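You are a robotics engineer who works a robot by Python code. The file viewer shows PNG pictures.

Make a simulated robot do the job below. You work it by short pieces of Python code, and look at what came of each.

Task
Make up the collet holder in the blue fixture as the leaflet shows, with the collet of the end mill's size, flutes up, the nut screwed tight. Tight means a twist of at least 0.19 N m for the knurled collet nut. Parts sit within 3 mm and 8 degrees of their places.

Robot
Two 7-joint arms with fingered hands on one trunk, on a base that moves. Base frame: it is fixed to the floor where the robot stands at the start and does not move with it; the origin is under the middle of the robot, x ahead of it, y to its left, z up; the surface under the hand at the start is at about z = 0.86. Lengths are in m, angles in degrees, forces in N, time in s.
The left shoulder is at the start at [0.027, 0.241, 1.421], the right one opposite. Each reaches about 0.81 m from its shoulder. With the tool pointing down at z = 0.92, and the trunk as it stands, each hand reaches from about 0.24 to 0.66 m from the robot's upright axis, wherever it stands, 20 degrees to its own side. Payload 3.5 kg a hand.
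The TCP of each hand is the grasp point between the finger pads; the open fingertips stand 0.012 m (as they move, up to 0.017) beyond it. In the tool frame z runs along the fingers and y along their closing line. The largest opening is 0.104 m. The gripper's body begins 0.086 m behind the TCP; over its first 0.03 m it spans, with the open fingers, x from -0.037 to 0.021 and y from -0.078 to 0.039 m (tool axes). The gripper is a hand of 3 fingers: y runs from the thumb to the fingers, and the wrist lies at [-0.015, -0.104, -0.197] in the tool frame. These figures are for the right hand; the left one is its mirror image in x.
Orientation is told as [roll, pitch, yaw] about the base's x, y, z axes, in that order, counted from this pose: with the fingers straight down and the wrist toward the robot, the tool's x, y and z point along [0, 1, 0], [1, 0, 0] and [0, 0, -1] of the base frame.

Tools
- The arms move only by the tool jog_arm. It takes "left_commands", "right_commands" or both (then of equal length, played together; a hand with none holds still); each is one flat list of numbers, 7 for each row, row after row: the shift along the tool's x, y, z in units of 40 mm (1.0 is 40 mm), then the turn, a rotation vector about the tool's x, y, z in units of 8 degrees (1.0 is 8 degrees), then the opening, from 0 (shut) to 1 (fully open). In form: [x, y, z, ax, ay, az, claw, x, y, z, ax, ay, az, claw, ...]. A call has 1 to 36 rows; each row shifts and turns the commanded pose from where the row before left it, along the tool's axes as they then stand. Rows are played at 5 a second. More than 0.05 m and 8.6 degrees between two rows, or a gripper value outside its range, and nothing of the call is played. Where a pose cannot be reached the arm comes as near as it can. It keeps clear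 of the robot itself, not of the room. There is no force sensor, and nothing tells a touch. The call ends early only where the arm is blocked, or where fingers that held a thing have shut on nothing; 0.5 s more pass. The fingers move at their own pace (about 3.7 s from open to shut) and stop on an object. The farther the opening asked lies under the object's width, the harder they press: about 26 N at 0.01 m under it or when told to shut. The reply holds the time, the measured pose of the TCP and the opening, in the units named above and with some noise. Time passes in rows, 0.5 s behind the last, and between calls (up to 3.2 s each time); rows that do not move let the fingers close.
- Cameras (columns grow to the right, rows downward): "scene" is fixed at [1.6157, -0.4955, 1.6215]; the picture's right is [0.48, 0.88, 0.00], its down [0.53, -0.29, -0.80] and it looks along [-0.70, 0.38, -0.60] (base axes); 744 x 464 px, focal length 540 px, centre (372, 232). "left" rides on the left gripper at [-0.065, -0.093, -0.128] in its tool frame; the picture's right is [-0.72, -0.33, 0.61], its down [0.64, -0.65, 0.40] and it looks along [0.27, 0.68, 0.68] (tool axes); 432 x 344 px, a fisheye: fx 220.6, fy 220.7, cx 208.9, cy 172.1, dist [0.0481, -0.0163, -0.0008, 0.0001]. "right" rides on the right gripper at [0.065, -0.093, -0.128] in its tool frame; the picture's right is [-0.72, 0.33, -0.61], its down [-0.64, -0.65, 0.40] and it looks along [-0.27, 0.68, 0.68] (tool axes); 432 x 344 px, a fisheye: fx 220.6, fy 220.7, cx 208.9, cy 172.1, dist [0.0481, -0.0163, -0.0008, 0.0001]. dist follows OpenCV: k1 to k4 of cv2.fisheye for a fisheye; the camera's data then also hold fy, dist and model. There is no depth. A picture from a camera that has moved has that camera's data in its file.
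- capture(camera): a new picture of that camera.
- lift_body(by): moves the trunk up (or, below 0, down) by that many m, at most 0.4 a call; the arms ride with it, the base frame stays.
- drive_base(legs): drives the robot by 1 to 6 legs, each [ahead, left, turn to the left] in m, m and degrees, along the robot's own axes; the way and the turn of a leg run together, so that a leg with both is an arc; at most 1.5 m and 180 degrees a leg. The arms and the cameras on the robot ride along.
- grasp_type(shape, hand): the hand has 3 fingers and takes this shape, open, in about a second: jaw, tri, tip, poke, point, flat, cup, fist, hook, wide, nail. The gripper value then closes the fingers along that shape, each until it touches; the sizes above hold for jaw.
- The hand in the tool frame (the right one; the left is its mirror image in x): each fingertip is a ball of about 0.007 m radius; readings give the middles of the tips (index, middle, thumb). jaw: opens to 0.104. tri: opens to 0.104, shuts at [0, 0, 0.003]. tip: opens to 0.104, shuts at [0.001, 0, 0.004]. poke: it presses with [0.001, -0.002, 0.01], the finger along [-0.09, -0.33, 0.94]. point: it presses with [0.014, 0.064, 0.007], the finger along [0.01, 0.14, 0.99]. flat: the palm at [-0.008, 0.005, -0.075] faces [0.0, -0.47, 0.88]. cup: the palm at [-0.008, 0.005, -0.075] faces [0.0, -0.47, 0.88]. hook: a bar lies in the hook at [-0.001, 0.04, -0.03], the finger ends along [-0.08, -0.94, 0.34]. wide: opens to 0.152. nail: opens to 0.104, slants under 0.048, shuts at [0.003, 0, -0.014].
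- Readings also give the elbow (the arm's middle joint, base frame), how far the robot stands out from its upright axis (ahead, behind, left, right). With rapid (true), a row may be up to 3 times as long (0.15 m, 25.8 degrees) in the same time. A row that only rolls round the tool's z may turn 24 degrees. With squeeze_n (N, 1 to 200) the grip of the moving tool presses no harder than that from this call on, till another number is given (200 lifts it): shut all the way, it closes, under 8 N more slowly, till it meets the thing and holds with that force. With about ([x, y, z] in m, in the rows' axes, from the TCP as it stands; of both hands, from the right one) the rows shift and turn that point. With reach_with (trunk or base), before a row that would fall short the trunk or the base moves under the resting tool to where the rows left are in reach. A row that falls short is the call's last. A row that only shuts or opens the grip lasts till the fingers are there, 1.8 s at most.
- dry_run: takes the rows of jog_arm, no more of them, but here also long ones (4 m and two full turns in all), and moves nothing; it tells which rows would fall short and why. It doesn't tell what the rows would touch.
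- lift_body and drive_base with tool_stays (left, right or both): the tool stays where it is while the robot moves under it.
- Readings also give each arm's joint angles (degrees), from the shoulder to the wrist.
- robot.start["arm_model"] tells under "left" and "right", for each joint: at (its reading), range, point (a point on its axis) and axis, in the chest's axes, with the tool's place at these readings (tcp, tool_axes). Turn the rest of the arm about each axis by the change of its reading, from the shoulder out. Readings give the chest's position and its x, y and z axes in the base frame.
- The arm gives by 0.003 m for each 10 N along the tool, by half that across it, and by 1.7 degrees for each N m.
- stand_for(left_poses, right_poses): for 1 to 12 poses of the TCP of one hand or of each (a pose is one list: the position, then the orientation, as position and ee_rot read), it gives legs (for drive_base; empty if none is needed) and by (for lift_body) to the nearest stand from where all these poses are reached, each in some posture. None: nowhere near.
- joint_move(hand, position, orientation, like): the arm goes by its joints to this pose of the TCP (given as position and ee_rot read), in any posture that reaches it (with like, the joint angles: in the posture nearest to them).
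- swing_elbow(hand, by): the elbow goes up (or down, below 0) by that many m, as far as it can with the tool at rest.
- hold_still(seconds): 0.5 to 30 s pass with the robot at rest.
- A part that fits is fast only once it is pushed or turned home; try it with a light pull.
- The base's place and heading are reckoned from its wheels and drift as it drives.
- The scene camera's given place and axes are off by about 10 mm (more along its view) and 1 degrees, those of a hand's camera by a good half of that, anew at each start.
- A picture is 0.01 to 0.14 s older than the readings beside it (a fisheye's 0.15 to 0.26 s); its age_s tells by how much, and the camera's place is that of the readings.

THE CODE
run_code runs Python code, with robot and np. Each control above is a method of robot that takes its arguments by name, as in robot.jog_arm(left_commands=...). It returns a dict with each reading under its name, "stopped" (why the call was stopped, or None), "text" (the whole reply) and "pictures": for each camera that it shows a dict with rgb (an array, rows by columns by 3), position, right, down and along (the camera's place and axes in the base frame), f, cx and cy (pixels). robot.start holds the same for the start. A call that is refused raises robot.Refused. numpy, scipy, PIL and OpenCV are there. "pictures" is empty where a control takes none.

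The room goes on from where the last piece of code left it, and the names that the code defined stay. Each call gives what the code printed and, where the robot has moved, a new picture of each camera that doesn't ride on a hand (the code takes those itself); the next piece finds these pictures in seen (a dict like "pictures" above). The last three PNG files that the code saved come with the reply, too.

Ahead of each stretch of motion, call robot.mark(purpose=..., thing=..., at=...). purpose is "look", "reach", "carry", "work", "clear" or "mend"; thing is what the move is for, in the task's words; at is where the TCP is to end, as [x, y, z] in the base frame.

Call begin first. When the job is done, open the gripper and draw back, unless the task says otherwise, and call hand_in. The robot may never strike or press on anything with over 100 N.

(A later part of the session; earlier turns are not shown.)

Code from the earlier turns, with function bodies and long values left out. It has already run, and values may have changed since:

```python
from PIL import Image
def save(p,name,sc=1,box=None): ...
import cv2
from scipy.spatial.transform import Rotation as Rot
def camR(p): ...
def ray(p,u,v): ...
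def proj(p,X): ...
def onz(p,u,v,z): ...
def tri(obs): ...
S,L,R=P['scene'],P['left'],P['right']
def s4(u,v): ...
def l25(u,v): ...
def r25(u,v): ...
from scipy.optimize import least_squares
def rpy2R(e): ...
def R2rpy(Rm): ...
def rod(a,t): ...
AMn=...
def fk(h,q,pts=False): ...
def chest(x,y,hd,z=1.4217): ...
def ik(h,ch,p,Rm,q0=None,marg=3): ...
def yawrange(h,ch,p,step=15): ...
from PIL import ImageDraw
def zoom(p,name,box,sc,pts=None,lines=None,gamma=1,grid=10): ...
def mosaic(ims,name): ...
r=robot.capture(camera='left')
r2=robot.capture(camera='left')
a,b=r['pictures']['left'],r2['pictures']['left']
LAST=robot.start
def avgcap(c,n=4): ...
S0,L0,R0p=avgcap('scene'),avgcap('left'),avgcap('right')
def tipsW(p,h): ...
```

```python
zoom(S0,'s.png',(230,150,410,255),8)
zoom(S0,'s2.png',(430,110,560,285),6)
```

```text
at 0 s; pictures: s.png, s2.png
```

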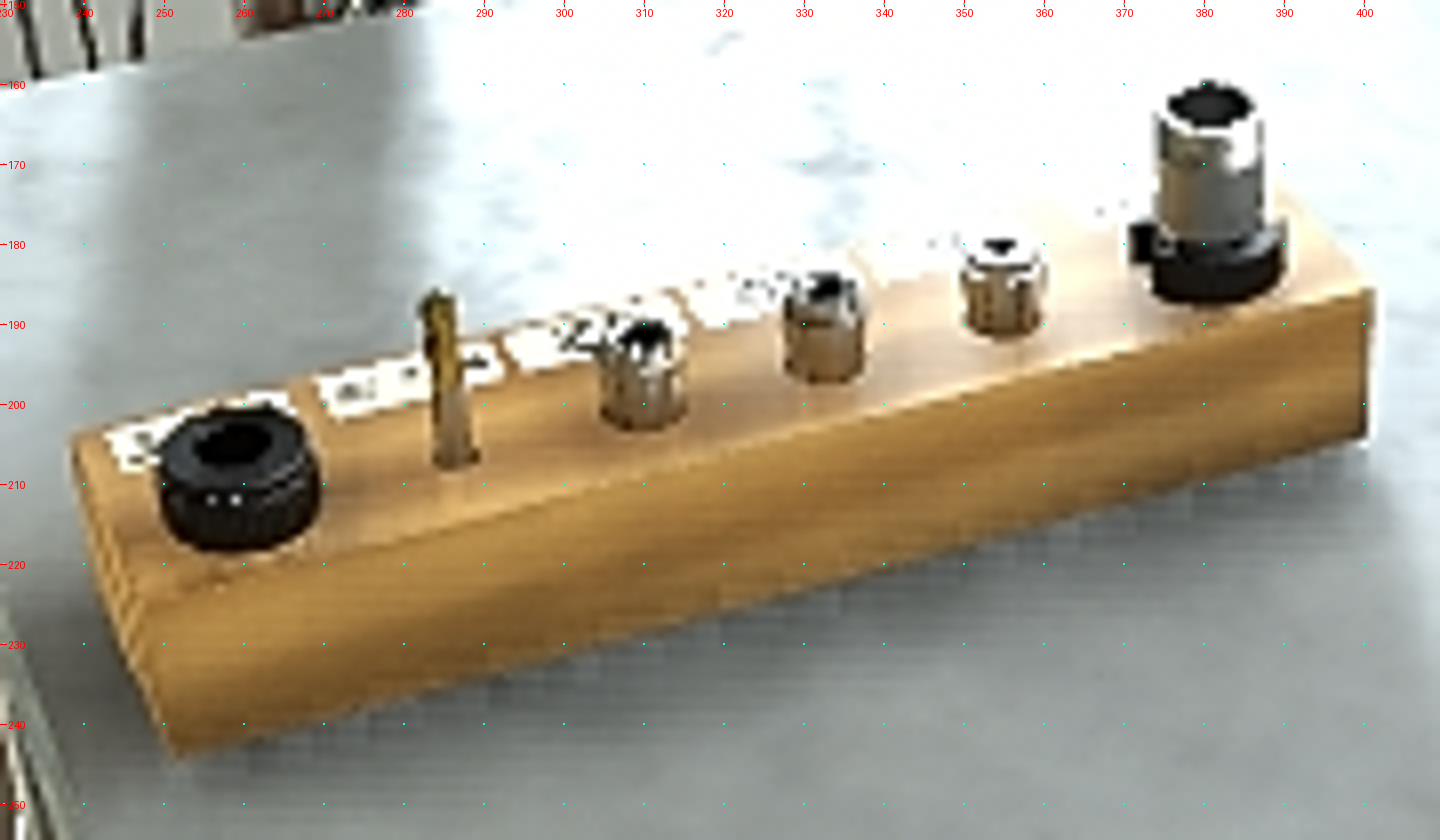

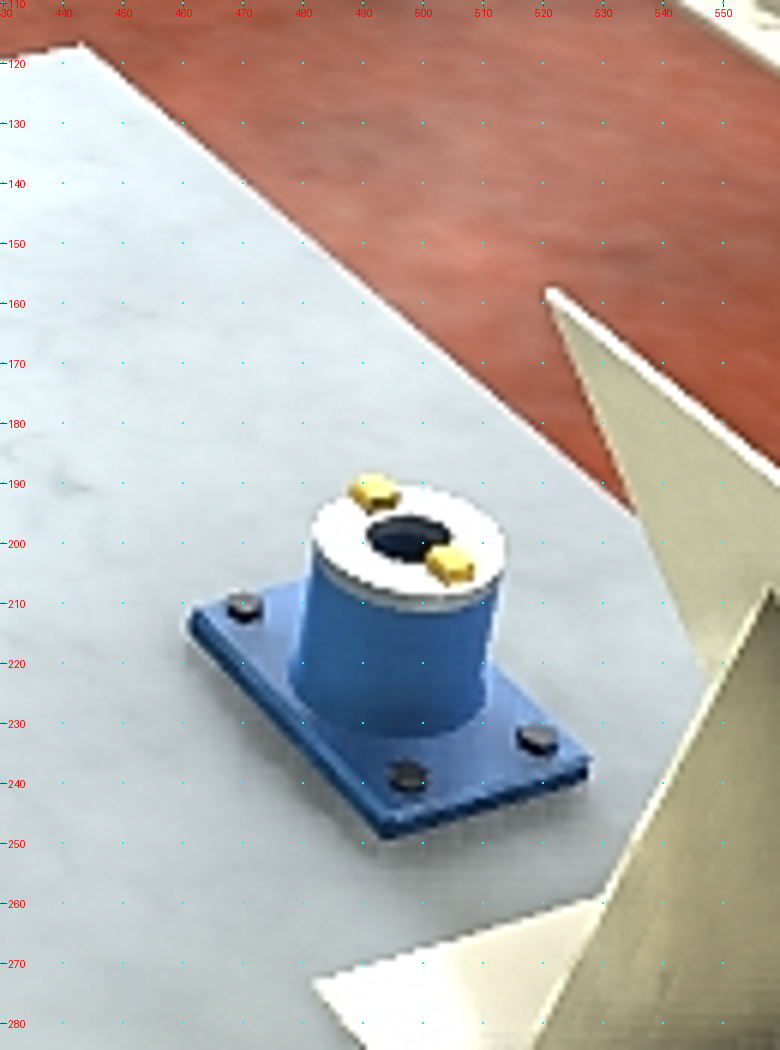

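```python
def corr(p,c):
    q=dict(p);Rm=camR(p);q['position']=p['position']+Rm@c[:3];Rn=Rm@Rot.from_rotvec(c[3:6]).as_matrix()
    q['right'],q['down'],q['along']=Rn.T;return q
PIC=dict(S0=S0,L0=L0,R0=R0p)
OBS=dict(
 S0=dict(holder=(380.7,162.6),c8=(354.4,180.1),c10=(332.5,185.4),c12=(309.9,191.2),mill=(284,186.7),nut=(258.8,204.4),fix=(497.7,199.2),k1=(491.7,190.7),k2=(504.5,202.5),
   b1=(470.3,210),b2=(497.5,238.3),b3=(519,232.1),tFL=(443.2,116.8),tFR=(208,165),sc=(481.6,273.3),stop=(521,158),rk1=(238.4,204),rk2=(400.8,185.5),rk3=(400.3,203.8),rk4=(251.5,244.5)),
 L0=dict(holder=(242,119.5),c8=(271,108.6),c10=(289,94.3),c12=(306.5,80),mill=(321,57.5),nut=(342.3,53.3),fix=(175.3,131),k1=(172.8,126),k2=(175,134.8),b1=(197.6,145.7),tFL=(191.5,328.7),sc=(205.8,104),stop=(143.5,65.5),rk1=(370,62.5),rk2=(236.3,136.5),rk5=(260.3,167.5)),
 R0=dict(holder=(105,77.7),c8=(121.7,107.8),c10=(139.6,125.2),c12=(158.6,142.8),mill=(185,155.4),nut=(196.8,180.5),fix=(109,24.6),k1=(104,24),k2=(115.8,21.6),b1=(94.5,49.3),b2=(120.3,41.8),tFR=(119.3,340),sc=(146.5,56),rk1=(193.2,212),rk5=(65.3,109.7)))
KNOWN=[('S0',X,uv,1.0) for X,uv in zip(np.r_[tipsW(S0,'left'),tipsW(S0,'right')],[(358.5,42.5),(365.3,42.5),(340,28),(251.8,82),(244.3,85),(232.7,65)])]
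KNOWN+=[('L0',X,uv,1.0) for X,uv in zip(tipsW(L0,'left'),[(195,164),(183,175.5),(243,287)])]
KNOWN+=[('R0',X,uv,1.0) for X,uv in zip(tipsW(R0p,'right'),[(216.5,162),(229,173),(169.5,277)])]
ZK=dict(tFL=.86,tFR=.86,rk5=.86,rk3=.86,rk4=.86)
def BA0():
    names=sorted({n for o in OBS.values() for n in o});X0=[]
    for n in names:
        ob=[(PIC[k],*o[n]) for k,o in OBS.items() if n in o]
        X0.append(tri(ob)[0] if len(ob)>1 else onz(*ob[0],ZK[n]))
    cams=['scene','left','right']
    def f(x):
        C={c:x[6*i:6*i+6] for i,c in enumerate(cams)};X=dict(zip(names,x[18:].reshape(-1,3)));r=[]
        Q={k:corr(PIC[k],C[PIC[k]['cam']]) for k in OBS}
        for k,o in OBS.items(): r+=list((proj(Q[k],[X[n] for n in o])-np.array(list(o.values()))).ravel()/.5)
        for k,Xk,uv,s in KNOWN: r+=list((proj(Q[k],Xk)[0]-uv)/s)
        for n,z in ZK.items(): r.append((X[n][2]-z)/.003)
        for c in cams: r+=list(C[c]/(np.r_[[.01]*3,[.017]*3]*(1 if c=='scene' else .5)))
        return np.array(r)
    s=least_squares(f,np.r_[np.zeros(18),np.ravel(X0)],x_scale=.01)
    print('rms',np.sqrt(np.mean(s.fun**2)))
    return {c:s.x[6*i:6*i+6] for i,c in enumerate(cams)},dict(zip(names,s.x[18:].reshape(-1,3)))
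CC,XX=BA0()
for c in CC: print(c,CC[c][:3],np.degrees(CC[c][3:]))
for n in XX: print(n,XX[n])
Sc=corr(S0,CC['scene'])
for n,(u,v) in dict(b=(635,453),c=(728,408),g=(315,463),le=(535,195)).items(): print(n,onz(Sc,u,v,0.86))
print(onz(Sc,727,325,XX['stop'][2]))
```

```text
Traceback (most recent call last):
  File "code9", line 32, in <module>
    CC,XX=BA0()
          ~~~^^
  File "code9", line 19, in BA0
    X0.append(tri(ob)[0] if len(ob)>1 else onz(*ob[0],ZK[n]))
                                                      ~~^^^
KeyError: 'b3'
at 0 s; pictures: none, as the robot has not moved
```

```python
b3S=OBS['S0'].pop('b3')
CC,XX=BA0()
for c in CC: print(c,CC[c][:3],np.degrees(CC[c][3:]))
for n in XX: print(n,XX[n])
Sc=corr(S0,CC['scene'])
for n,(u,v) in dict(b=(635,453),c=(728,408),g=(315,463),le=(535,195)).items(): print(n,onz(Sc,u,v,0.86))
print(onz(Sc,727,325,XX['stop'][2]))
```

```text
rms 1.6283608765577846
scene [0.0055 0.0023 0.0103] [-1.4544 -0.4669 -0.502 ]
left [ 0.0006 -0.0017  0.0039] [ 0.0081  0.4924 -0.5183]
right [ 0.0054  0.0031 -0.0108] [ 0.4429 -0.6961  0.5271]
b1 [0.8348 0.1808 0.8802]
b2 [0.9454 0.172  0.8797]
c10 [ 0.6766 -0.0909  0.939 ]
c12 [ 0.6744 -0.1449  0.939 ]
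c8 [ 0.6801 -0.0377  0.9391]
fix [0.892  0.2038 0.9388]
holder [0.684  0.028  0.9687]
k1 [0.8742 0.1985 0.9534]
k2 [0.9088 0.2096 0.9371]
mill [ 0.6704 -0.2011  0.9659]
nut [ 0.666  -0.2595  0.9364]
rk1 [ 0.6111 -0.2918  0.9129]
rk2 [0.7145 0.066  0.9127]
rk3 [0.7146 0.066  0.86  ]
rk4 [ 0.6953 -0.2966  0.86  ]
rk5 [0.6343 0.0706 0.8599]
sc [1.0054 0.0872 0.8636]
stop [1.0085 0.1294 1.1241]
tFL [0.3813 0.4115 0.8597]
tFR [ 0.3239 -0.2952  0.8591]
b [1.4234 0.0546 0.86  ]
c [1.439  0.2466 0.86  ]
g [ 1.2166 -0.3702  0.86  ]
le [0.8362 0.3767 0.86  ]
[1.4265 0.0928 1.1241]
at 0 s; pictures: none, as the robot has not moved
```

```python
OBS['L0']['k1'],OBS['L0']['k2']=OBS['L0']['k2'],OBS['L0']['k1']
CC,XX=BA0()
for c in CC: print(c,CC[c][:3],np.degrees(CC[c][3:]))
for n in XX: print(n,XX[n])
Sc=corr(S0,CC['scene']);Lc=corr(L0,CC['left'])
def onx(p,u,v,x):
    o,d=ray(p,u,v);return o+d*(x-o[0])/d[0]
for uv in [(323,32),(323,140),(319,140),(208,40),(222,110),(233,157),(241,155),(270,42),(332,5),(256,60),(284,60)]: print(uv,onx(Sc,*uv,0.0))
print('leg foot',onz(Lc,305,295,0),onz(Lc,396,234,0),onz(Sc,266,378,0))
G=dict(holder=[0.684,0.028,0.955],collet=[0.677,-0.091,0.935],mill=[0.67,-0.2,0.955],nut=[0.666,-0.26,0.928],fix=[0.892,0.204,0.99])
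for st in [(0.72,0.60,-25,1.32),(0.72,0.60,-25,1.27),(0.70,0.60,-15,1.30),(0.72,0.58,-20,1.32)]:
    ch=chest(*st);print(st,ch[0]+ch[1]@AMn['right']['pt'][1])
    for n,p in G.items(): print('  ',n,yawrange('right',ch,p))
zoom(S0,'s.png',(170,0,400,200),5)
```

```text
rms 0.46501555269787254
scene [0.0069 0.0025 0.0095] [-1.4581 -0.5227 -0.5132]
left [ 0.0005 -0.0021  0.0036] [-0.068   0.5154 -0.5787]
right [ 0.005   0.0033 -0.0109] [ 0.5129 -0.6089  0.429 ]
b1 [0.8348 0.1812 0.8798]
b2 [0.9455 0.1724 0.8794]
c10 [ 0.6768 -0.0909  0.9389]
c12 [ 0.6747 -0.1449  0.9389]
c8 [ 0.6802 -0.0377  0.939 ]
fix [0.892  0.2043 0.9384]
holder [0.684  0.0282 0.9685]
k1 [0.8673 0.2061 0.9451]
k2 [0.9159 0.2025 0.9452]
mill [ 0.6708 -0.2011  0.9659]
nut [ 0.6665 -0.2596  0.9364]
rk1 [ 0.6115 -0.292   0.913 ]
rk2 [0.7146 0.0662 0.9124]
rk3 [0.715  0.0659 0.86  ]
rk4 [ 0.6958 -0.2967  0.86  ]
rk5 [0.6343 0.0705 0.8596]
sc [1.0056 0.0876 0.8633]
stop [1.0086 0.1301 1.1238]
tFL [0.3806 0.4116 0.8593]
tFR [ 0.3243 -0.2957  0.8592]
(323, 32) [0.    0.19  1.038]
(323, 140) [0.     0.167  0.6561]
(319, 140) [0.     0.1516 0.6601]
(208, 40) [-0.     -0.1721  1.0704]
(222, 110) [ 0.     -0.1694  0.8494]
(233, 157) [ 0.     -0.162   0.6762]
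(241, 155) [ 0.     -0.1343  0.6763]
(270, 42) [0.     0.0124 1.0348]
(332, 5) [0.     0.2253 1.1158]
(256, 60) [ 0.     -0.0388  0.9875]
(284, 60) [0.     0.0512 0.9715]
leg foot [0.3943 0.3409 0.    ] [ 0.3679 -0.2433  0.    ] [ 0.3909 -0.2669  0.    ]
(0.72, 0.6, -25, 1.32) [0.6406 0.3717 1.3196]
   holder ([np.float64(-265.0), np.float64(95.0)], np.float64(-85.0), array([-22.,  10.,  47., 131.,   9., -86.,  26.]))
   collet ([np.float64(-235.0), np.float64(50.0)], np.float64(-85.0), array([-14.,  26.,  48., 103.,  15., -76.,  24.]))
   mill ([np.float64(-160.0), np.float64(-25.0)], np.float64(-85.0), array([  0.,  42.,  44.,  74.,  21., -68.,  16.]))
   nut ([np.float64(-120.0), np.float64(-60.0)], np.float64(-90.0), array([ 15.,  54.,  24.,  42.,  27., -51.,  20.]))
   fix None
(0.72, 0.6, -25, 1.27) [0.6406 0.3717 1.2696]
   holder ([np.float64(-265.0), np.float64(95.0)], np.float64(-85.0), array([-20.,  15.,  50., 137.,  13., -97.,  27.]))
   collet ([np.float64(-250.0), np.float64(65.0)], np.float64(-85.0), array([ -8.,  26.,  53., 109.,  14., -86.,  18.]))
   mill ([np.float64(-175.0), np.float64(-25.0)], np.float64(-85.0), array([  3.,  43.,  48.,  79.,  19., -77.,  13.]))
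   nut ([np.float64(-135.0), np.float64(-60.0)], np.float64(-90.0), array([ 13.,  55.,  31.,  52.,  25., -61.,  20.]))
   fix None
(0.7, 0.6, -15, 1.3) [0.6614 0.3614 1.2996]
   holder ([np.float64(-265.0), np.float64(95.0)], np.float64(-85.0), array([-30.,   7.,  59., 135.,  15., -87.,  30.]))
   collet ([np.float64(-255.0), np.float64(90.0)], np.float64(-90.0), array([-19.,  21.,  62., 108.,  14., -81.,  26.]))
   mill ([np.float64(-180.0), np.float64(-15.0)], np.float64(-90.0), array([ -8.,  38.,  64.,  80.,  15., -75.,  17.]))
   nut ([np.float64(-135.0), np.float64(-60.0)], np.float64(-90.0), array([ -5.,  52.,  53.,  53.,  23., -58.,  17.]))
   fix None
(0.72, 0.58, -20, 1.32) [0.6608 0.3456 1.3196]
   holder ([np.float64(-265.0), np.float64(95.0)], np.float64(-85.0), array([-37.,  10.,  49., 136.,  13., -81.,  38.]))
   collet ([np.float64(-270.0), np.float64(90.0)], np.float64(-90.0), array([-22.,  22.,  54., 110.,  14., -78.,  31.]))
   mill ([np.float64(-180.0), np.float64(-15.0)], np.float64(-90.0), array([ -7.,  36.,  56.,  83.,  16., -73.,  19.]))
   nut ([np.float64(-150.0), np.float64(-45.0)], np.float64(-90.0), array([ -2.,  49.,  45.,  57.,  23., -58.,  19.]))
   fix None
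at 0 s; pictures: s.png
```

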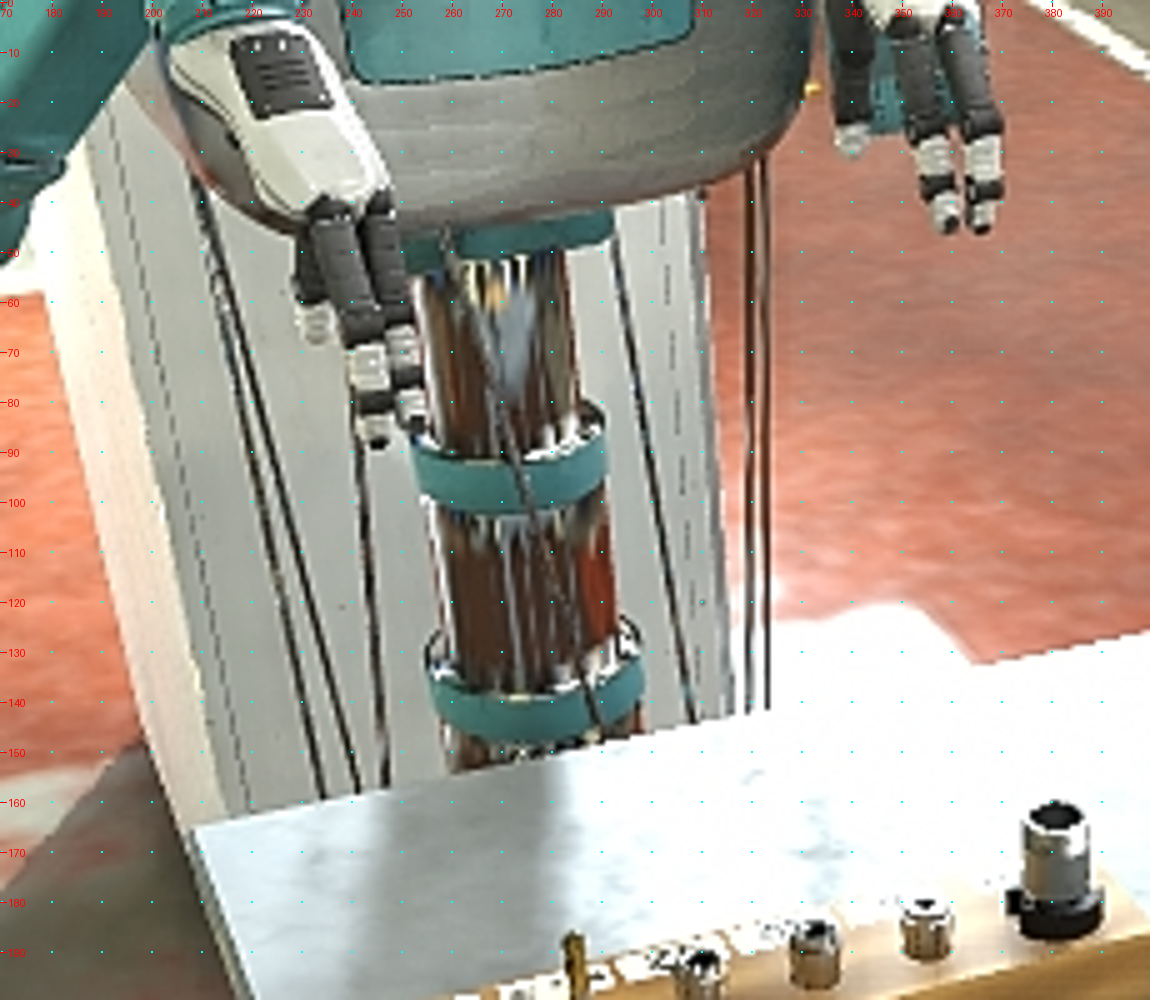

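```python
def edgey(x): return 0.4116+(x-0.3806)*(-0.079)
for x,hd,z in [(0.6,-5,1.34),(0.6,-15,1.34),(0.63,-15,1.34),(0.63,-15,1.38),(0.66,-15,1.36),(0.63,-15,1.30)]:
    st=(x,edgey(x)+0.205,hd,z);ch=chest(*st);print(np.round(st,3),ch[0]+ch[1]@AMn['right']['pt'][1])
    for n,p in list(G.items())+[('fixhi',[0.892,0.204,1.07]),('holderhi',[0.684,0.028,1.05])]:
        if n not in('collet','mill','holder'): print('  ',n,yawrange('right',ch,p))
```

```text
[ 0.6    0.599 -5.     1.34 ] [0.6034 0.3575 1.3396]
   nut ([np.float64(-130.0), np.float64(-55.0)], np.float64(-85.0), array([-11.,  52.,  52.,  44.,  28., -49.,  20.]))
   fix ([np.float64(-120.0), np.float64(150.0)], np.float64(-30.0), array([-15.,  22.,  14., 136.,  10., -89.,  28.]))
   fixhi None
   holderhi ([np.float64(-255.0), np.float64(105.0)], np.float64(-75.0), array([ -18.,   10.,   68.,  140.,   15., -103.,   19.]))
[  0.6     0.599 -15.      1.34 ] [0.5614 0.3606 1.3396]
   nut ([np.float64(-110.0), np.float64(-65.0)], np.float64(-80.0), array([ 12.,  54.,  27.,  38.,  30., -47.,  15.]))
   fix ([np.float64(-115.0), np.float64(155.0)], np.float64(-25.0), array([ -3.,  26.,  -1., 129.,  14., -87.,  25.]))
   fixhi ([np.float64(-85.0), np.float64(155.0)], np.float64(-25.0), array([   8.,   27.,    2.,  136.,   19., -105.,   25.]))
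   holderhi ([np.float64(-250.0), np.float64(110.0)], np.float64(-70.0), array([ -13.,   17.,   51.,  137.,   14., -103.,   20.]))
[  0.63    0.597 -15.      1.34 ] [0.5914 0.3583 1.3396]
   nut ([np.float64(-115.0), np.float64(-55.0)], np.float64(-85.0), array([  7.,  52.,  36.,  43.,  24., -50.,  19.]))
   fix ([np.float64(-115.0), np.float64(155.0)], np.float64(-25.0), array([ -9.,  26.,   3., 134.,  14., -87.,  24.]))
   fixhi None
   holderhi ([np.float64(-255.0), np.float64(105.0)], np.float64(-75.0), array([ -16.,   15.,   55.,  139.,   15., -103.,   23.]))
[  0.63    0.597 -15.      1.38 ] [0.5914 0.3583 1.3796]
   nut ([np.float64(-100.0), np.float64(-85.0)], np.float64(-85.0), array([ 14.,  53.,  25.,  27.,  29., -39.,  16.]))
   fix ([np.float64(-130.0), np.float64(155.0)], np.float64(-25.0), array([-12.,  35.,  -5., 129.,  13., -76.,  35.]))
   fixhi ([np.float64(-100.0), np.float64(155.0)], np.float64(-25.0), array([ -4.,  26.,   5., 138.,  17., -96.,  23.]))
   holderhi ([np.float64(-255.0), np.float64(105.0)], np.float64(-75.0), array([-21.,  12.,  51., 136.,  13., -93.,  25.]))
[  0.66    0.595 -15.      1.36 ] [0.6214 0.3559 1.3596]
   nut ([np.float64(-115.0), np.float64(-70.0)], np.float64(-85.0), array([  2.,  52.,  37.,  40.,  29., -45.,  16.]))
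   fix ([np.float64(-120.0), np.float64(150.0)], np.float64(-30.0), array([-17.,  42.,  -5., 137.,  12., -80.,  47.]))
   fixhi None
   holderhi ([np.float64(-260.0), np.float64(100.0)], np.float64(-80.0), array([-23.,  12.,  57., 139.,  15., -97.,  27.]))
[  0.63    0.597 -15.      1.3  ] [0.5914 0.3583 1.2996]
   nut ([np.float64(-130.0), np.float64(-55.0)], np.float64(-85.0), array([  3.,  53.,  41.,  52.,  23., -58.,  20.]))
   fix ([np.float64(-100.0), np.float64(155.0)], np.float64(-25.0), array([ -4.,  26.,   5., 138.,  17., -96.,  23.]))
   fixhi None
   holderhi None
at 0 s; pictures: none, as the robot has not moved
```

```python
def legs_to(way):
    x,y,h=LAST['robot x, y, heading'];out=[]
    for X,Y,H in way:
        th=np.radians(H-h);a=np.radians(h)+th/2;d=np.array([X-x,Y-y]);k=1/np.sinc(th/2/np.pi)
        out.append([float(k*(np.cos(a)*d[0]+np.sin(a)*d[1])),float(k*(-np.sin(a)*d[0]+np.cos(a)*d[1])),float(H-h)]);x,y,h=X,Y,H
    return out
HIST=[]
def keep(r):
    global LAST
    LAST=r;HIST.append(r);return r
robot.mark(purpose='reach',thing='leaflet and collet holder',at=[1.01,0.40,1.145])
r=keep(robot.drive_base(legs=legs_to([(0.10,0.63,0),(0.62,0.72,-15)])))
print(r['text'],list(r['pictures']))
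L1,R1=avgcap('left'),avgcap('right');S1=avgcap('scene')
save(L1,'l.png',2.5);save(R1,'r.png',2.5)
```

```text
time_s: 6.5
left_position: [1.0194, 0.6975, 1.1643]
left_ee_rot: [0.0, 0.1, -15.5]
left_finger_gap: 0.1037
left_shape: jaw
left_fingertips: [[-0.0054, 0.0578, 0.003], [0.0114, 0.0588, 0.0034], [-0.0003, -0.0587, 0.0018]]
left_joint angles: [20.9, -1.6, -28.8, 128.6, -10.4, -113.8, 23.1]
left_elbow: [0.8139, 0.8832, 1.1462]
right_position: [0.999, 0.3912, 1.1462]
right_ee_rot: [0.1, 0.0, -15.4]
right_finger_gap: 0.1039
right_shape: jaw
right_fingertips: [[0.0063, 0.0581, 0.0025], [-0.011, 0.0596, 0.0037], [0.0001, -0.0591, 0.0021]]
right_joint angles: [24.8, 19.6, -17.8, 120.4, 14.2, -100.9, 25.2]
right_elbow: [0.6822, 0.3474, 1.1695]
trunk travel left (down, up): [-0.516, 0.239]
robot x, y, heading: [0.6097, 0.7142, -15.5]
stands out: [0.537, 0.24, 0.3, 0.399]
chest position: [0.6157, 0.7118, 1.4211]
chest axes: [[0.964, -0.2653, -0.0191], [0.2653, 0.9642, -0.0001], [0.0185, -0.005, 0.9998]] []
at 7 s; pictures: scene, l.png, r.png
```

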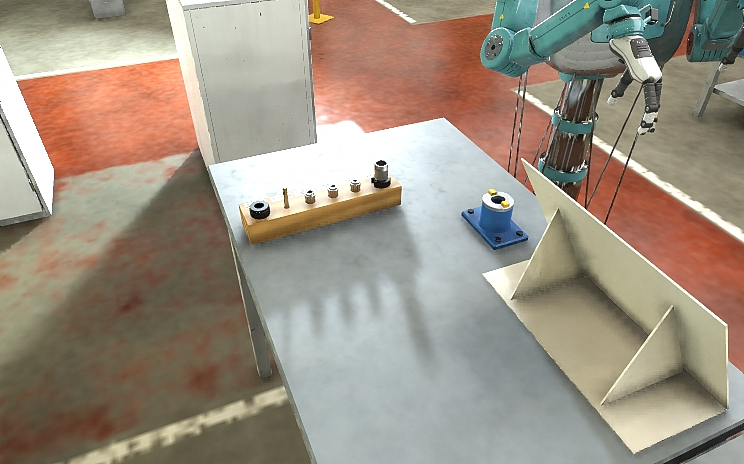

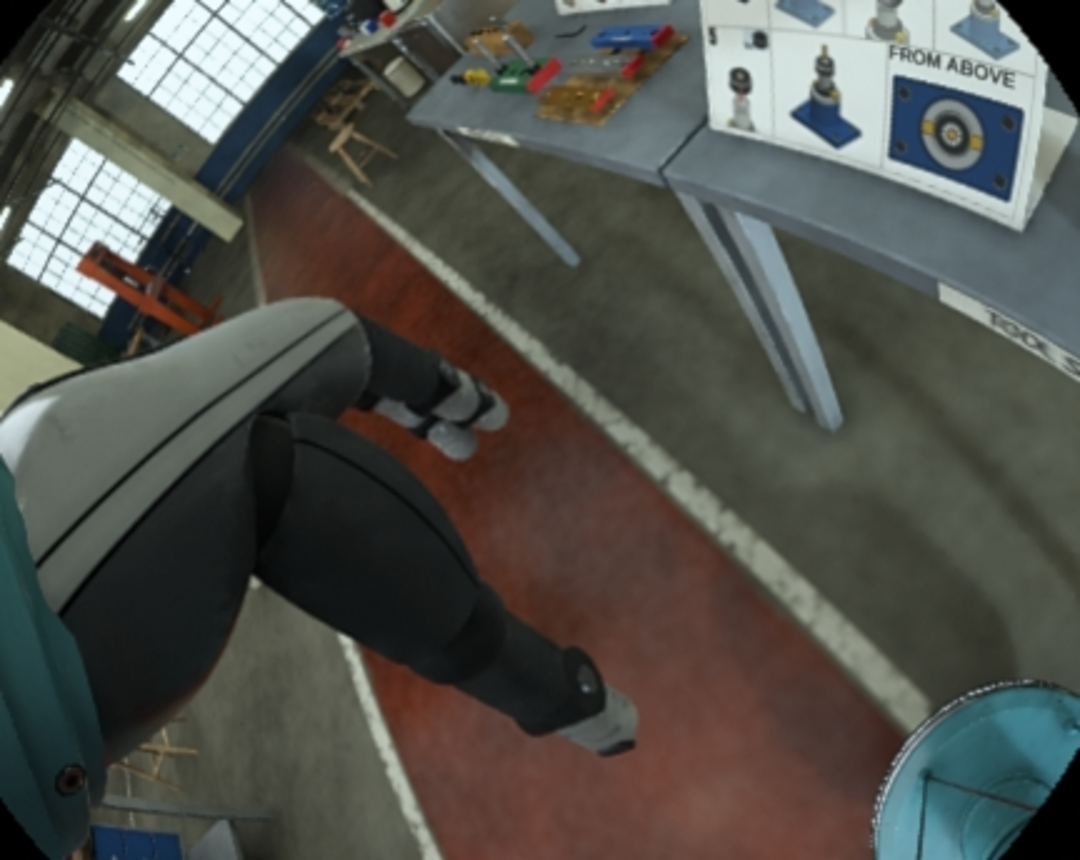

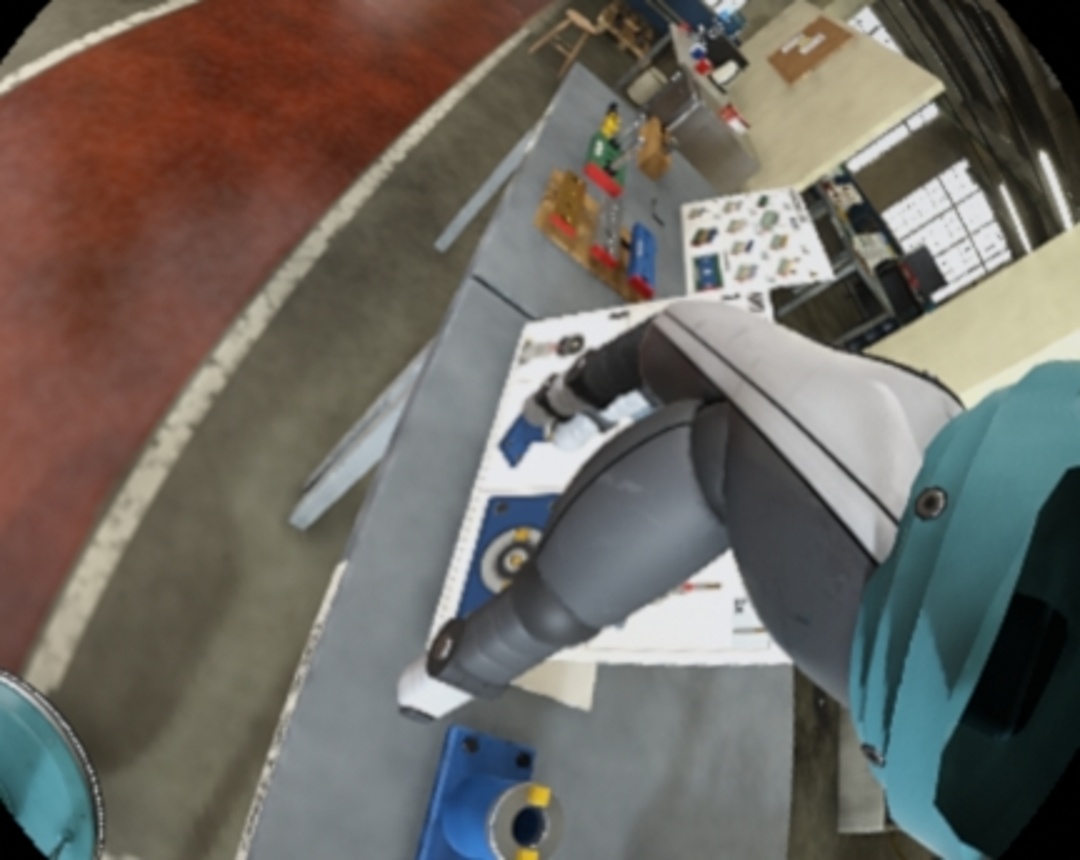

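```python
R1c=corr(R1,CC['right']);L1c=corr(L1,CC['left'])
print('fix',onz(R1c,528/2.5-.5,826/2.5-.5,0.9384),XX['fix'])
for uv in [(248,855),(346,565),(475,278)]: 
    X=onz(R1c,uv[0]/2.5-.5,uv[1]/2.5-.5,.86);print(X,edgey(X[0]))
zoom(S1,'s.png',(470,0,744,240),4,proj(corr(S1,CC['scene']),tipsW(S1,'right')))
zoom(L1,'l.png',(270,0,432,110),7,grid=0)
```

```text
fix [0.895  0.2056 0.9384] [0.892  0.2043 0.9384]
[0.8331 0.3785 0.86  ] 0.3758545497154879
[1.0703 0.3603 0.86  ] 0.35711735332270506
[1.476  0.3192 0.86  ] 0.3250601075993376
at 7 s; pictures: s.png, l.png
```

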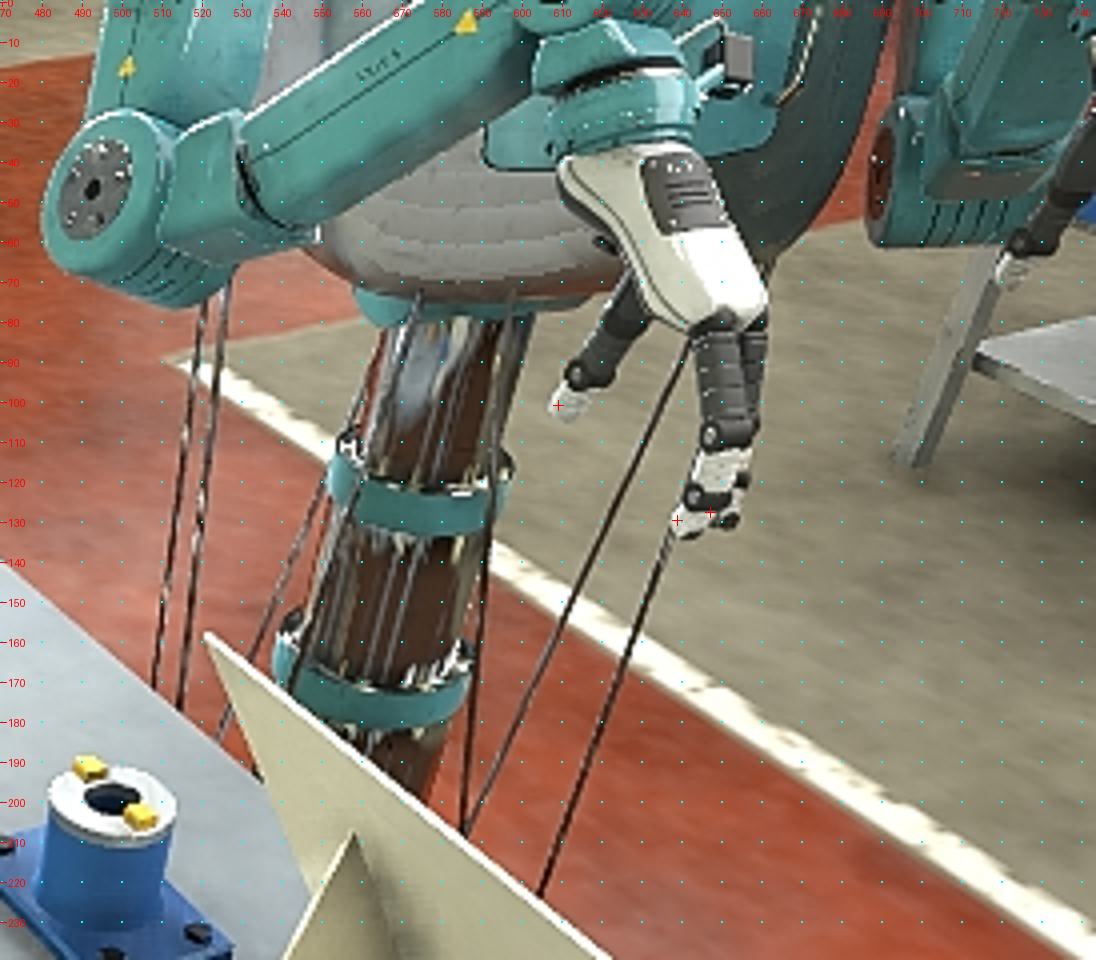

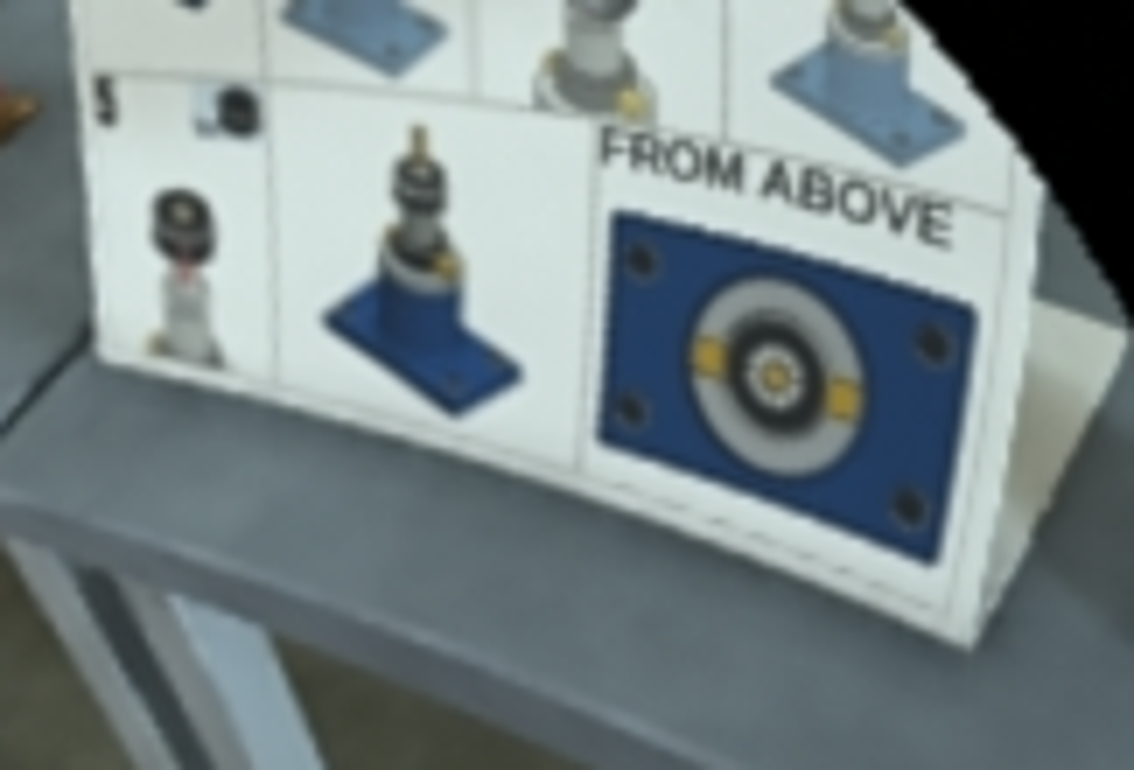

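```python
robot.mark(purpose='reach',thing='leaflet and collet holder',at=[1.03,0.30,1.145])
r=keep(robot.drive_base(legs=legs_to([(0.63,0.603,-13)])))
print(r['stopped'],r['text'])
L2,R2,S2=avgcap('left'),avgcap('right'),avgcap('scene')
CAMP=dict(left=np.array([-0.065,-0.093,-0.128]),right=np.array([0.065,-0.093,-0.128]))
CAMR={h:Rot.from_matrix([p[h+'_R'].T@camR(p) for p in ps]).mean().as_matrix() for h,ps in dict(left=[L0,L1,L2],right=[R0p,R1,R2]).items()}
def vcam(h,p,Rm):
    q=dict(L0);q['position']=p+Rm@CAMP[h];q['right'],q['down'],q['along']=(Rm@CAMR[h]).T;return q
vis=np.array([(90,5),(370,5),(427,70),(427,270),(370,339),(262,339),(262,270),(205,190),(207,160),(140,112),(90,112)],np.float32)
LP=np.array([[1.01,0.135,1.124],[1.428,0.098,1.124],[1.44,0.25,0.865],[1.02,0.285,0.865],[1.22,0.116,1.124],[1.23,0.267,0.865],[1.434,0.175,0.995],[0.892,0.204,0.94],[0.892,0.204,1.05]])
pl=np.array(LAST['left_position']);Rl=rpy2R(LAST['left_ee_rot'])
def curchest(): return np.array(LAST['chest position']),np.array(LAST['chest axes']).T
def f(x):
    p=x[:3];Rm=rpy2R(x[3:]);c=vcam('left',p,Rm);uv=proj(c,LP)
    d=np.array([cv2.pointPolygonTest(vis,(float(u),float(v)),True) for u,v in uv])
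    return np.r_[np.minimum(d-6,0),(c['position']-[1.10,0.52,1.22])*60,Rot.from_matrix(Rm@Rl.T).as_rotvec()*1.0]
s=least_squares(f,[1.2,0.48,1.14,0,-15,-60],x_scale=[.01]*3+[2]*3,diff_step=1e-3)
print(s.x,s.fun,vcam('left',s.x[:3],rpy2R(s.x[3:]))['position'],proj(vcam('left',s.x[:3],rpy2R(s.x[3:])),LP))
print(ik('left',curchest(),s.x[:3],rpy2R(s.x[3:]),LAST['left_joint angles']))
lookL=s.x
save(L2,'l.png',2.5);save(R2,'r.png',2.5)
```

```text
None time_s: 8.1
left_position: [1.0385, 0.6047, 1.1647]
left_ee_rot: [0.1, 0.0, -12.8]
left_finger_gap: 0.1037
left_shape: jaw
left_fingertips: [[-0.0054, 0.0578, 0.003], [0.0114, 0.0588, 0.0034], [-0.0003, -0.0587, 0.0018]]
left_joint angles: [20.9, -1.5, -28.8, 128.6, -10.4, -113.8, 23.1]
left_elbow: [0.8283, 0.7815, 1.1467]
right_position: [1.0314, 0.2985, 1.1449]
right_ee_rot: [0.2, 0.0, -12.9]
right_finger_gap: 0.1039
right_shape: jaw
right_fingertips: [[0.0063, 0.0581, 0.0025], [-0.011, 0.0596, 0.0037], [0.0001, -0.0591, 0.0021]]
right_joint angles: [24.8, 19.6, -17.8, 120.4, 14.2, -100.9, 25.2]
right_elbow: [0.7182, 0.2415, 1.1711]
trunk travel left (down, up): [-0.516, 0.239]
robot x, y, heading: [0.6326, 0.603, -13.3]
stands out: [0.537, 0.24, 0.299, 0.4]
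chest position: [0.6377, 0.6003, 1.4208]
chest axes: [[0.9745, -0.2235, -0.0193], [0.2235, 0.9747, 0.001], [0.0185, -0.0053, 0.9998]]
[  1.1646   0.5005   1.1587  -9.5018 -10.2535 -54.44  ] [ 0.      0.     -0.8385  0.      0.      0.      0.     -0.0908 -0.7522 -2.2651  2.9896  3.4142 -0.2436 -0.0574 -0.7381] [1.0622 0.5698 1.2769] [[344.8301  32.4511]
 [180.419   89.7589]
 [212.2973 191.3469]
 [372.9705 184.261 ]
 [247.6202  61.9582]
 [281.2542 188.9174]
 [196.5354 142.0785]
 [421.0907 120.3778]
 [421.6524  71.8612]]
(array([ 38.5492,  -4.825 , -12.2434,  85.9729,  31.0533, -82.515 , -17.5405]), np.float64(0.001091503750632596))
at 8 s; pictures: scene, l.png, r.png
```

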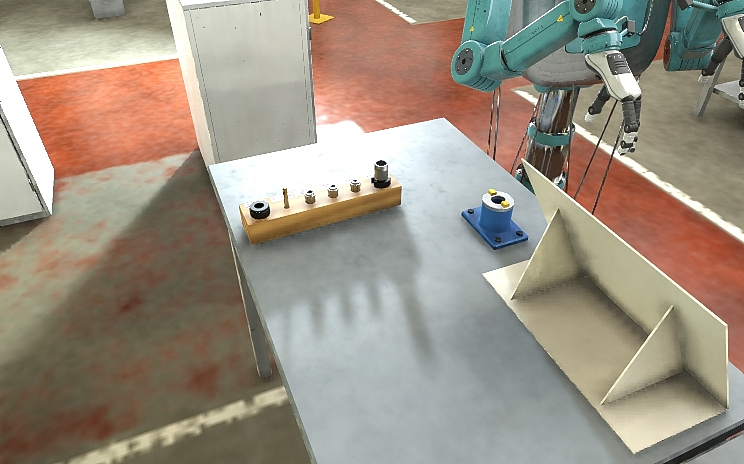

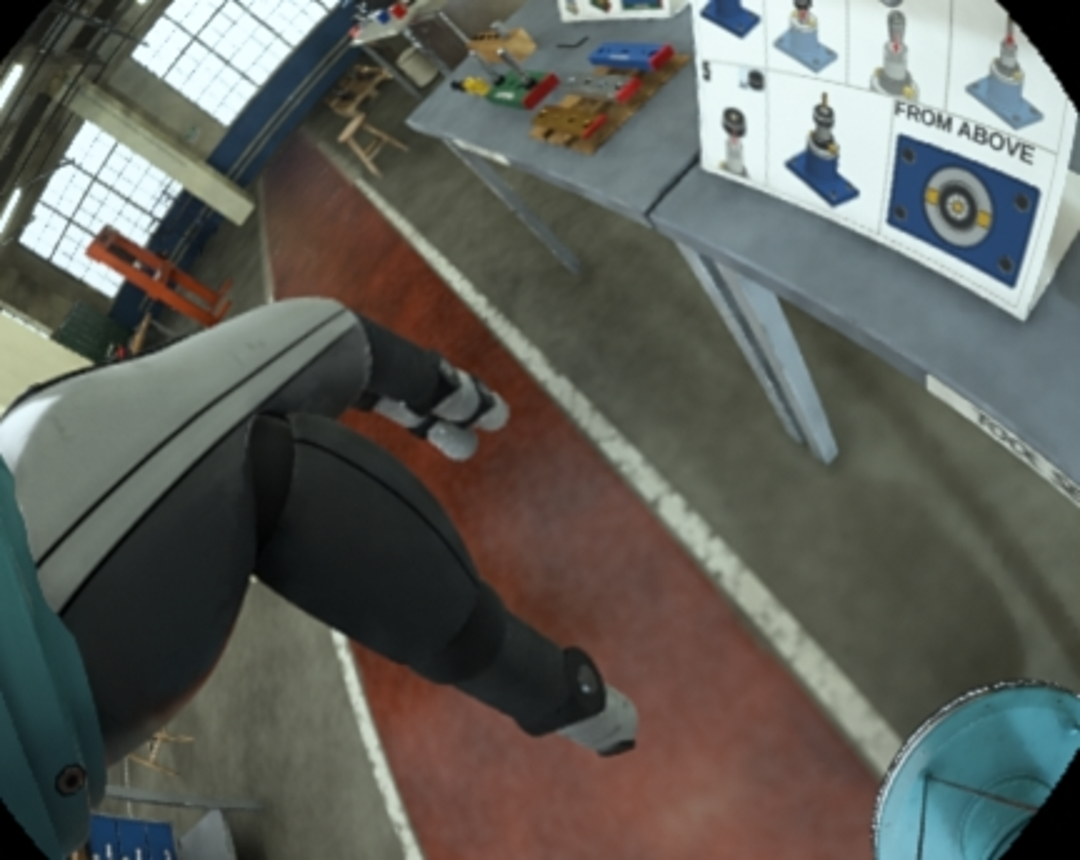

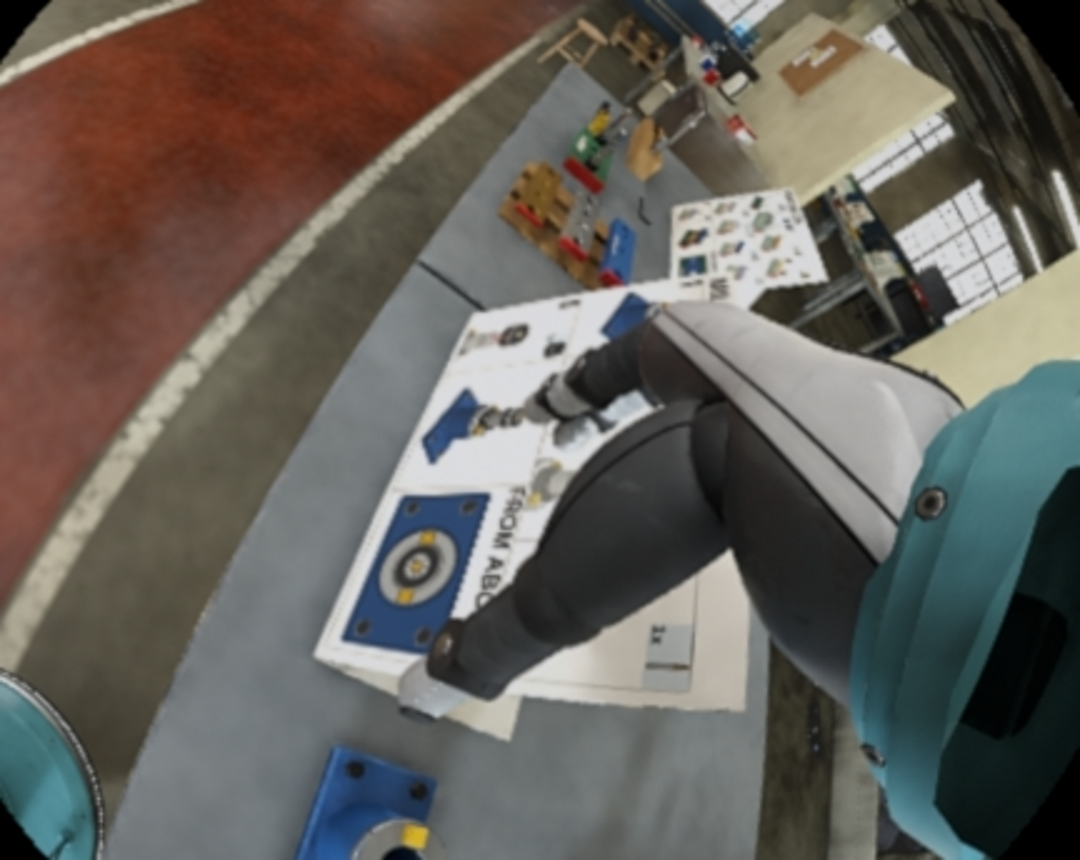

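```python
LP=LP[[0,1,3,4,5,6,7,8]]
s=least_squares(f,lookL,x_scale=[.01]*3+[2]*3,diff_step=1e-3);lookL=s.x
print(s.x,vcam('left',s.x[:3],rpy2R(s.x[3:]))['position'],proj(vcam('left',s.x[:3],rpy2R(s.x[3:])),LP).round())
def toolof(p):
    h=p['cam'];Rm=camR(p)@CAMR[h].T;return p['position']-Rm@CAMP[h],Rm
CMD={'left':toolof(L2),'right':toolof(R2)};GR={'left':1.0,'right':1.0}
for h in CMD: print(CMD[h][0],R2rpy(CMD[h][1]))
def plan(h,way,grip=None,v=0.03,w=7.5,n=None,ease=True,rnd=0.0):
    """way: list of (pos, rpy); returns rows along the polyline (corners rounded by rnd) and the end pose"""
    p0,Rm0=CMD[h];Ps=[p0]+[np.array(a,float) for a,_ in way];Rs=[Rm0]+[rpy2R(b) if np.ndim(b)==1 else b for _,b in way]
    dense=[]
    for i in range(len(Ps)-1):
        rv=Rot.from_matrix(Rs[i].T@Rs[i+1]).as_rotvec();c=max(np.linalg.norm(Ps[i+1]-Ps[i])/v,np.degrees(np.linalg.norm(rv))/w,1e-3)
        dense.append((c,rv))
    cum=np.r_[0,np.cumsum([c for c,_ in dense])]
    if n is None: n=int(np.ceil(cum[-1]+(1 if ease and cum[-1]>1 else 0)-1e-6))
    wt=np.ones(n)
    if ease and n>2: wt[0]=wt[-1]=.5
    ss=np.cumsum(wt)/wt.sum()*cum[-1];rows=[];pp,Rp=p0,Rm0;g=GR[h] if grip is None else grip
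    for k,s_ in enumerate(ss):
        i=min(np.searchsorted(cum,s_-1e-9)-1,len(dense)-1);t=(s_-cum[i])/dense[i][0]
        p=Ps[i]+t*(Ps[i+1]-Ps[i]);Rm=Rs[i]@Rot.from_rotvec(t*dense[i][1]).as_matrix()
        rows.append(list(Rp.T@(p-pp)/.04)+list(np.degrees(Rot.from_matrix(Rp.T@Rm).as_rotvec())/8)+[g(k,n) if callable(g) else g]);pp,Rp=p,Rm
    return np.array(rows),(pp,Rp)
def flat(rows): return [float(x) for x in np.ravel(rows)]
def play(plans,**kw):
    r=keep(robot.jog_arm(**{h+'_commands':flat(pl[0]) for h,pl in plans.items()},**kw))
    for h,pl in plans.items():
        CMD[h]=pl[1];GR[h]=float(pl[0][-1,6])
        print(h,'t',r['time_s'],'stop',r['stopped'],'cmd',CMD[h][0],R2rpy(CMD[h][1]).round(2),'read',r[h+'_position'],r[h+'_ee_rot'],'gap',r[h+'_finger_gap'],'q',r[h+'_joint angles'])
    r['cmd']=dict(CMD)
    return r
def go(way,grip=None,v=0.03,w=7.5,n=None,ease=True,h='right',**kw): return play({h:plan(h,way,grip,v,w,n,ease)},**kw)
def dry(plans): print(robot.dry_run(**{h+'_commands':flat(pl[0]) for h,pl in plans.items()})['text'])
pl=dict(left=plan('left',[(lookL[:3],lookL[3:])],n=10),right=plan('right',[([0.93,0.235,1.135],[0,0,-22]),([0.86,0.165,1.085],[0,0,-40])],grip=0.62,n=10))
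dry(pl)
```

```text
[  1.1632   0.4556   1.0761 -21.1837   0.9872 -54.0456] [1.0984 0.5204 1.2205] [[344.  11.]
 [136.  44.]
 [341. 186.]
 [221.  21.]
 [235. 175.]
 [144. 108.]
 [405. 127.]
 [421.  75.]]
[1.04   0.6052 1.1652] [  0.0265   0.066  -12.8297]
[1.0335 0.2983 1.1447] [  0.1421   0.0517 -12.9519]
every row is in reach
left fingertips at the last pose, as now bent (base frame): [[1.191, 0.405, 1.074], [1.204, 0.414, 1.067], [1.127, 0.504, 1.075]]
right fingertips at the last pose, as now bent (base frame): [[0.907, 0.134, 1.083], [0.897, 0.12, 1.083], [0.814, 0.204, 1.084]]
at 8 s; pictures: scene
```

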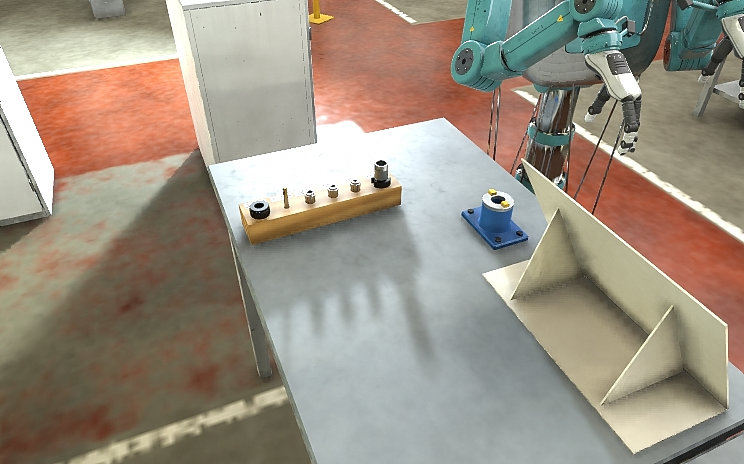

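```python
robot.mark(purpose='look',thing='leaflet',at=[float(x) for x in lookL[:3]])
r=play(pl)
L3,R3,S3=avgcap('left',8),avgcap('right'),avgcap('scene')
for p in(L3,R3): t=toolof(p);print(t[0],R2rpy(t[1]))
print(r['right_fingertips'],r['chest position'])
zoom(L3,'l.png',(120,0,432,200),5,grid=0);save(R3,'r.png',2.5)
```

```text
left t 10.8 stop None cmd [1.1632 0.4556 1.0761] [-21.18   0.99 -54.05] read [1.1618, 0.4577, 1.0764] [-21.0, 1.0, -54.0] gap 0.1037 q [52.8, 0.3, -36.4, 51.6, 55.5, -65.1, -11.0]
right t 10.8 stop None cmd [0.86  0.165 1.085] [  0.   0. -40.] read [0.8593, 0.1654, 1.0869] [-0.1, -0.1, -40.1] gap 0.0657 q [-16.2, 27.1, 14.0, 139.0, 12.0, -91.5, 34.0]
[1.1636 0.4579 1.0769] [-21.019    0.845  -54.0773]
[0.8608 0.1647 1.0861] [  0.1678  -0.1255 -40.1262]
[[0.0064, 0.0386, 0.0044], [-0.0111, 0.0389, 0.0046], [0.0005, -0.0396, 0.0034]] [0.6365, 0.6005, 1.4219]
at 11 s; pictures: scene, l.png, r.png
```

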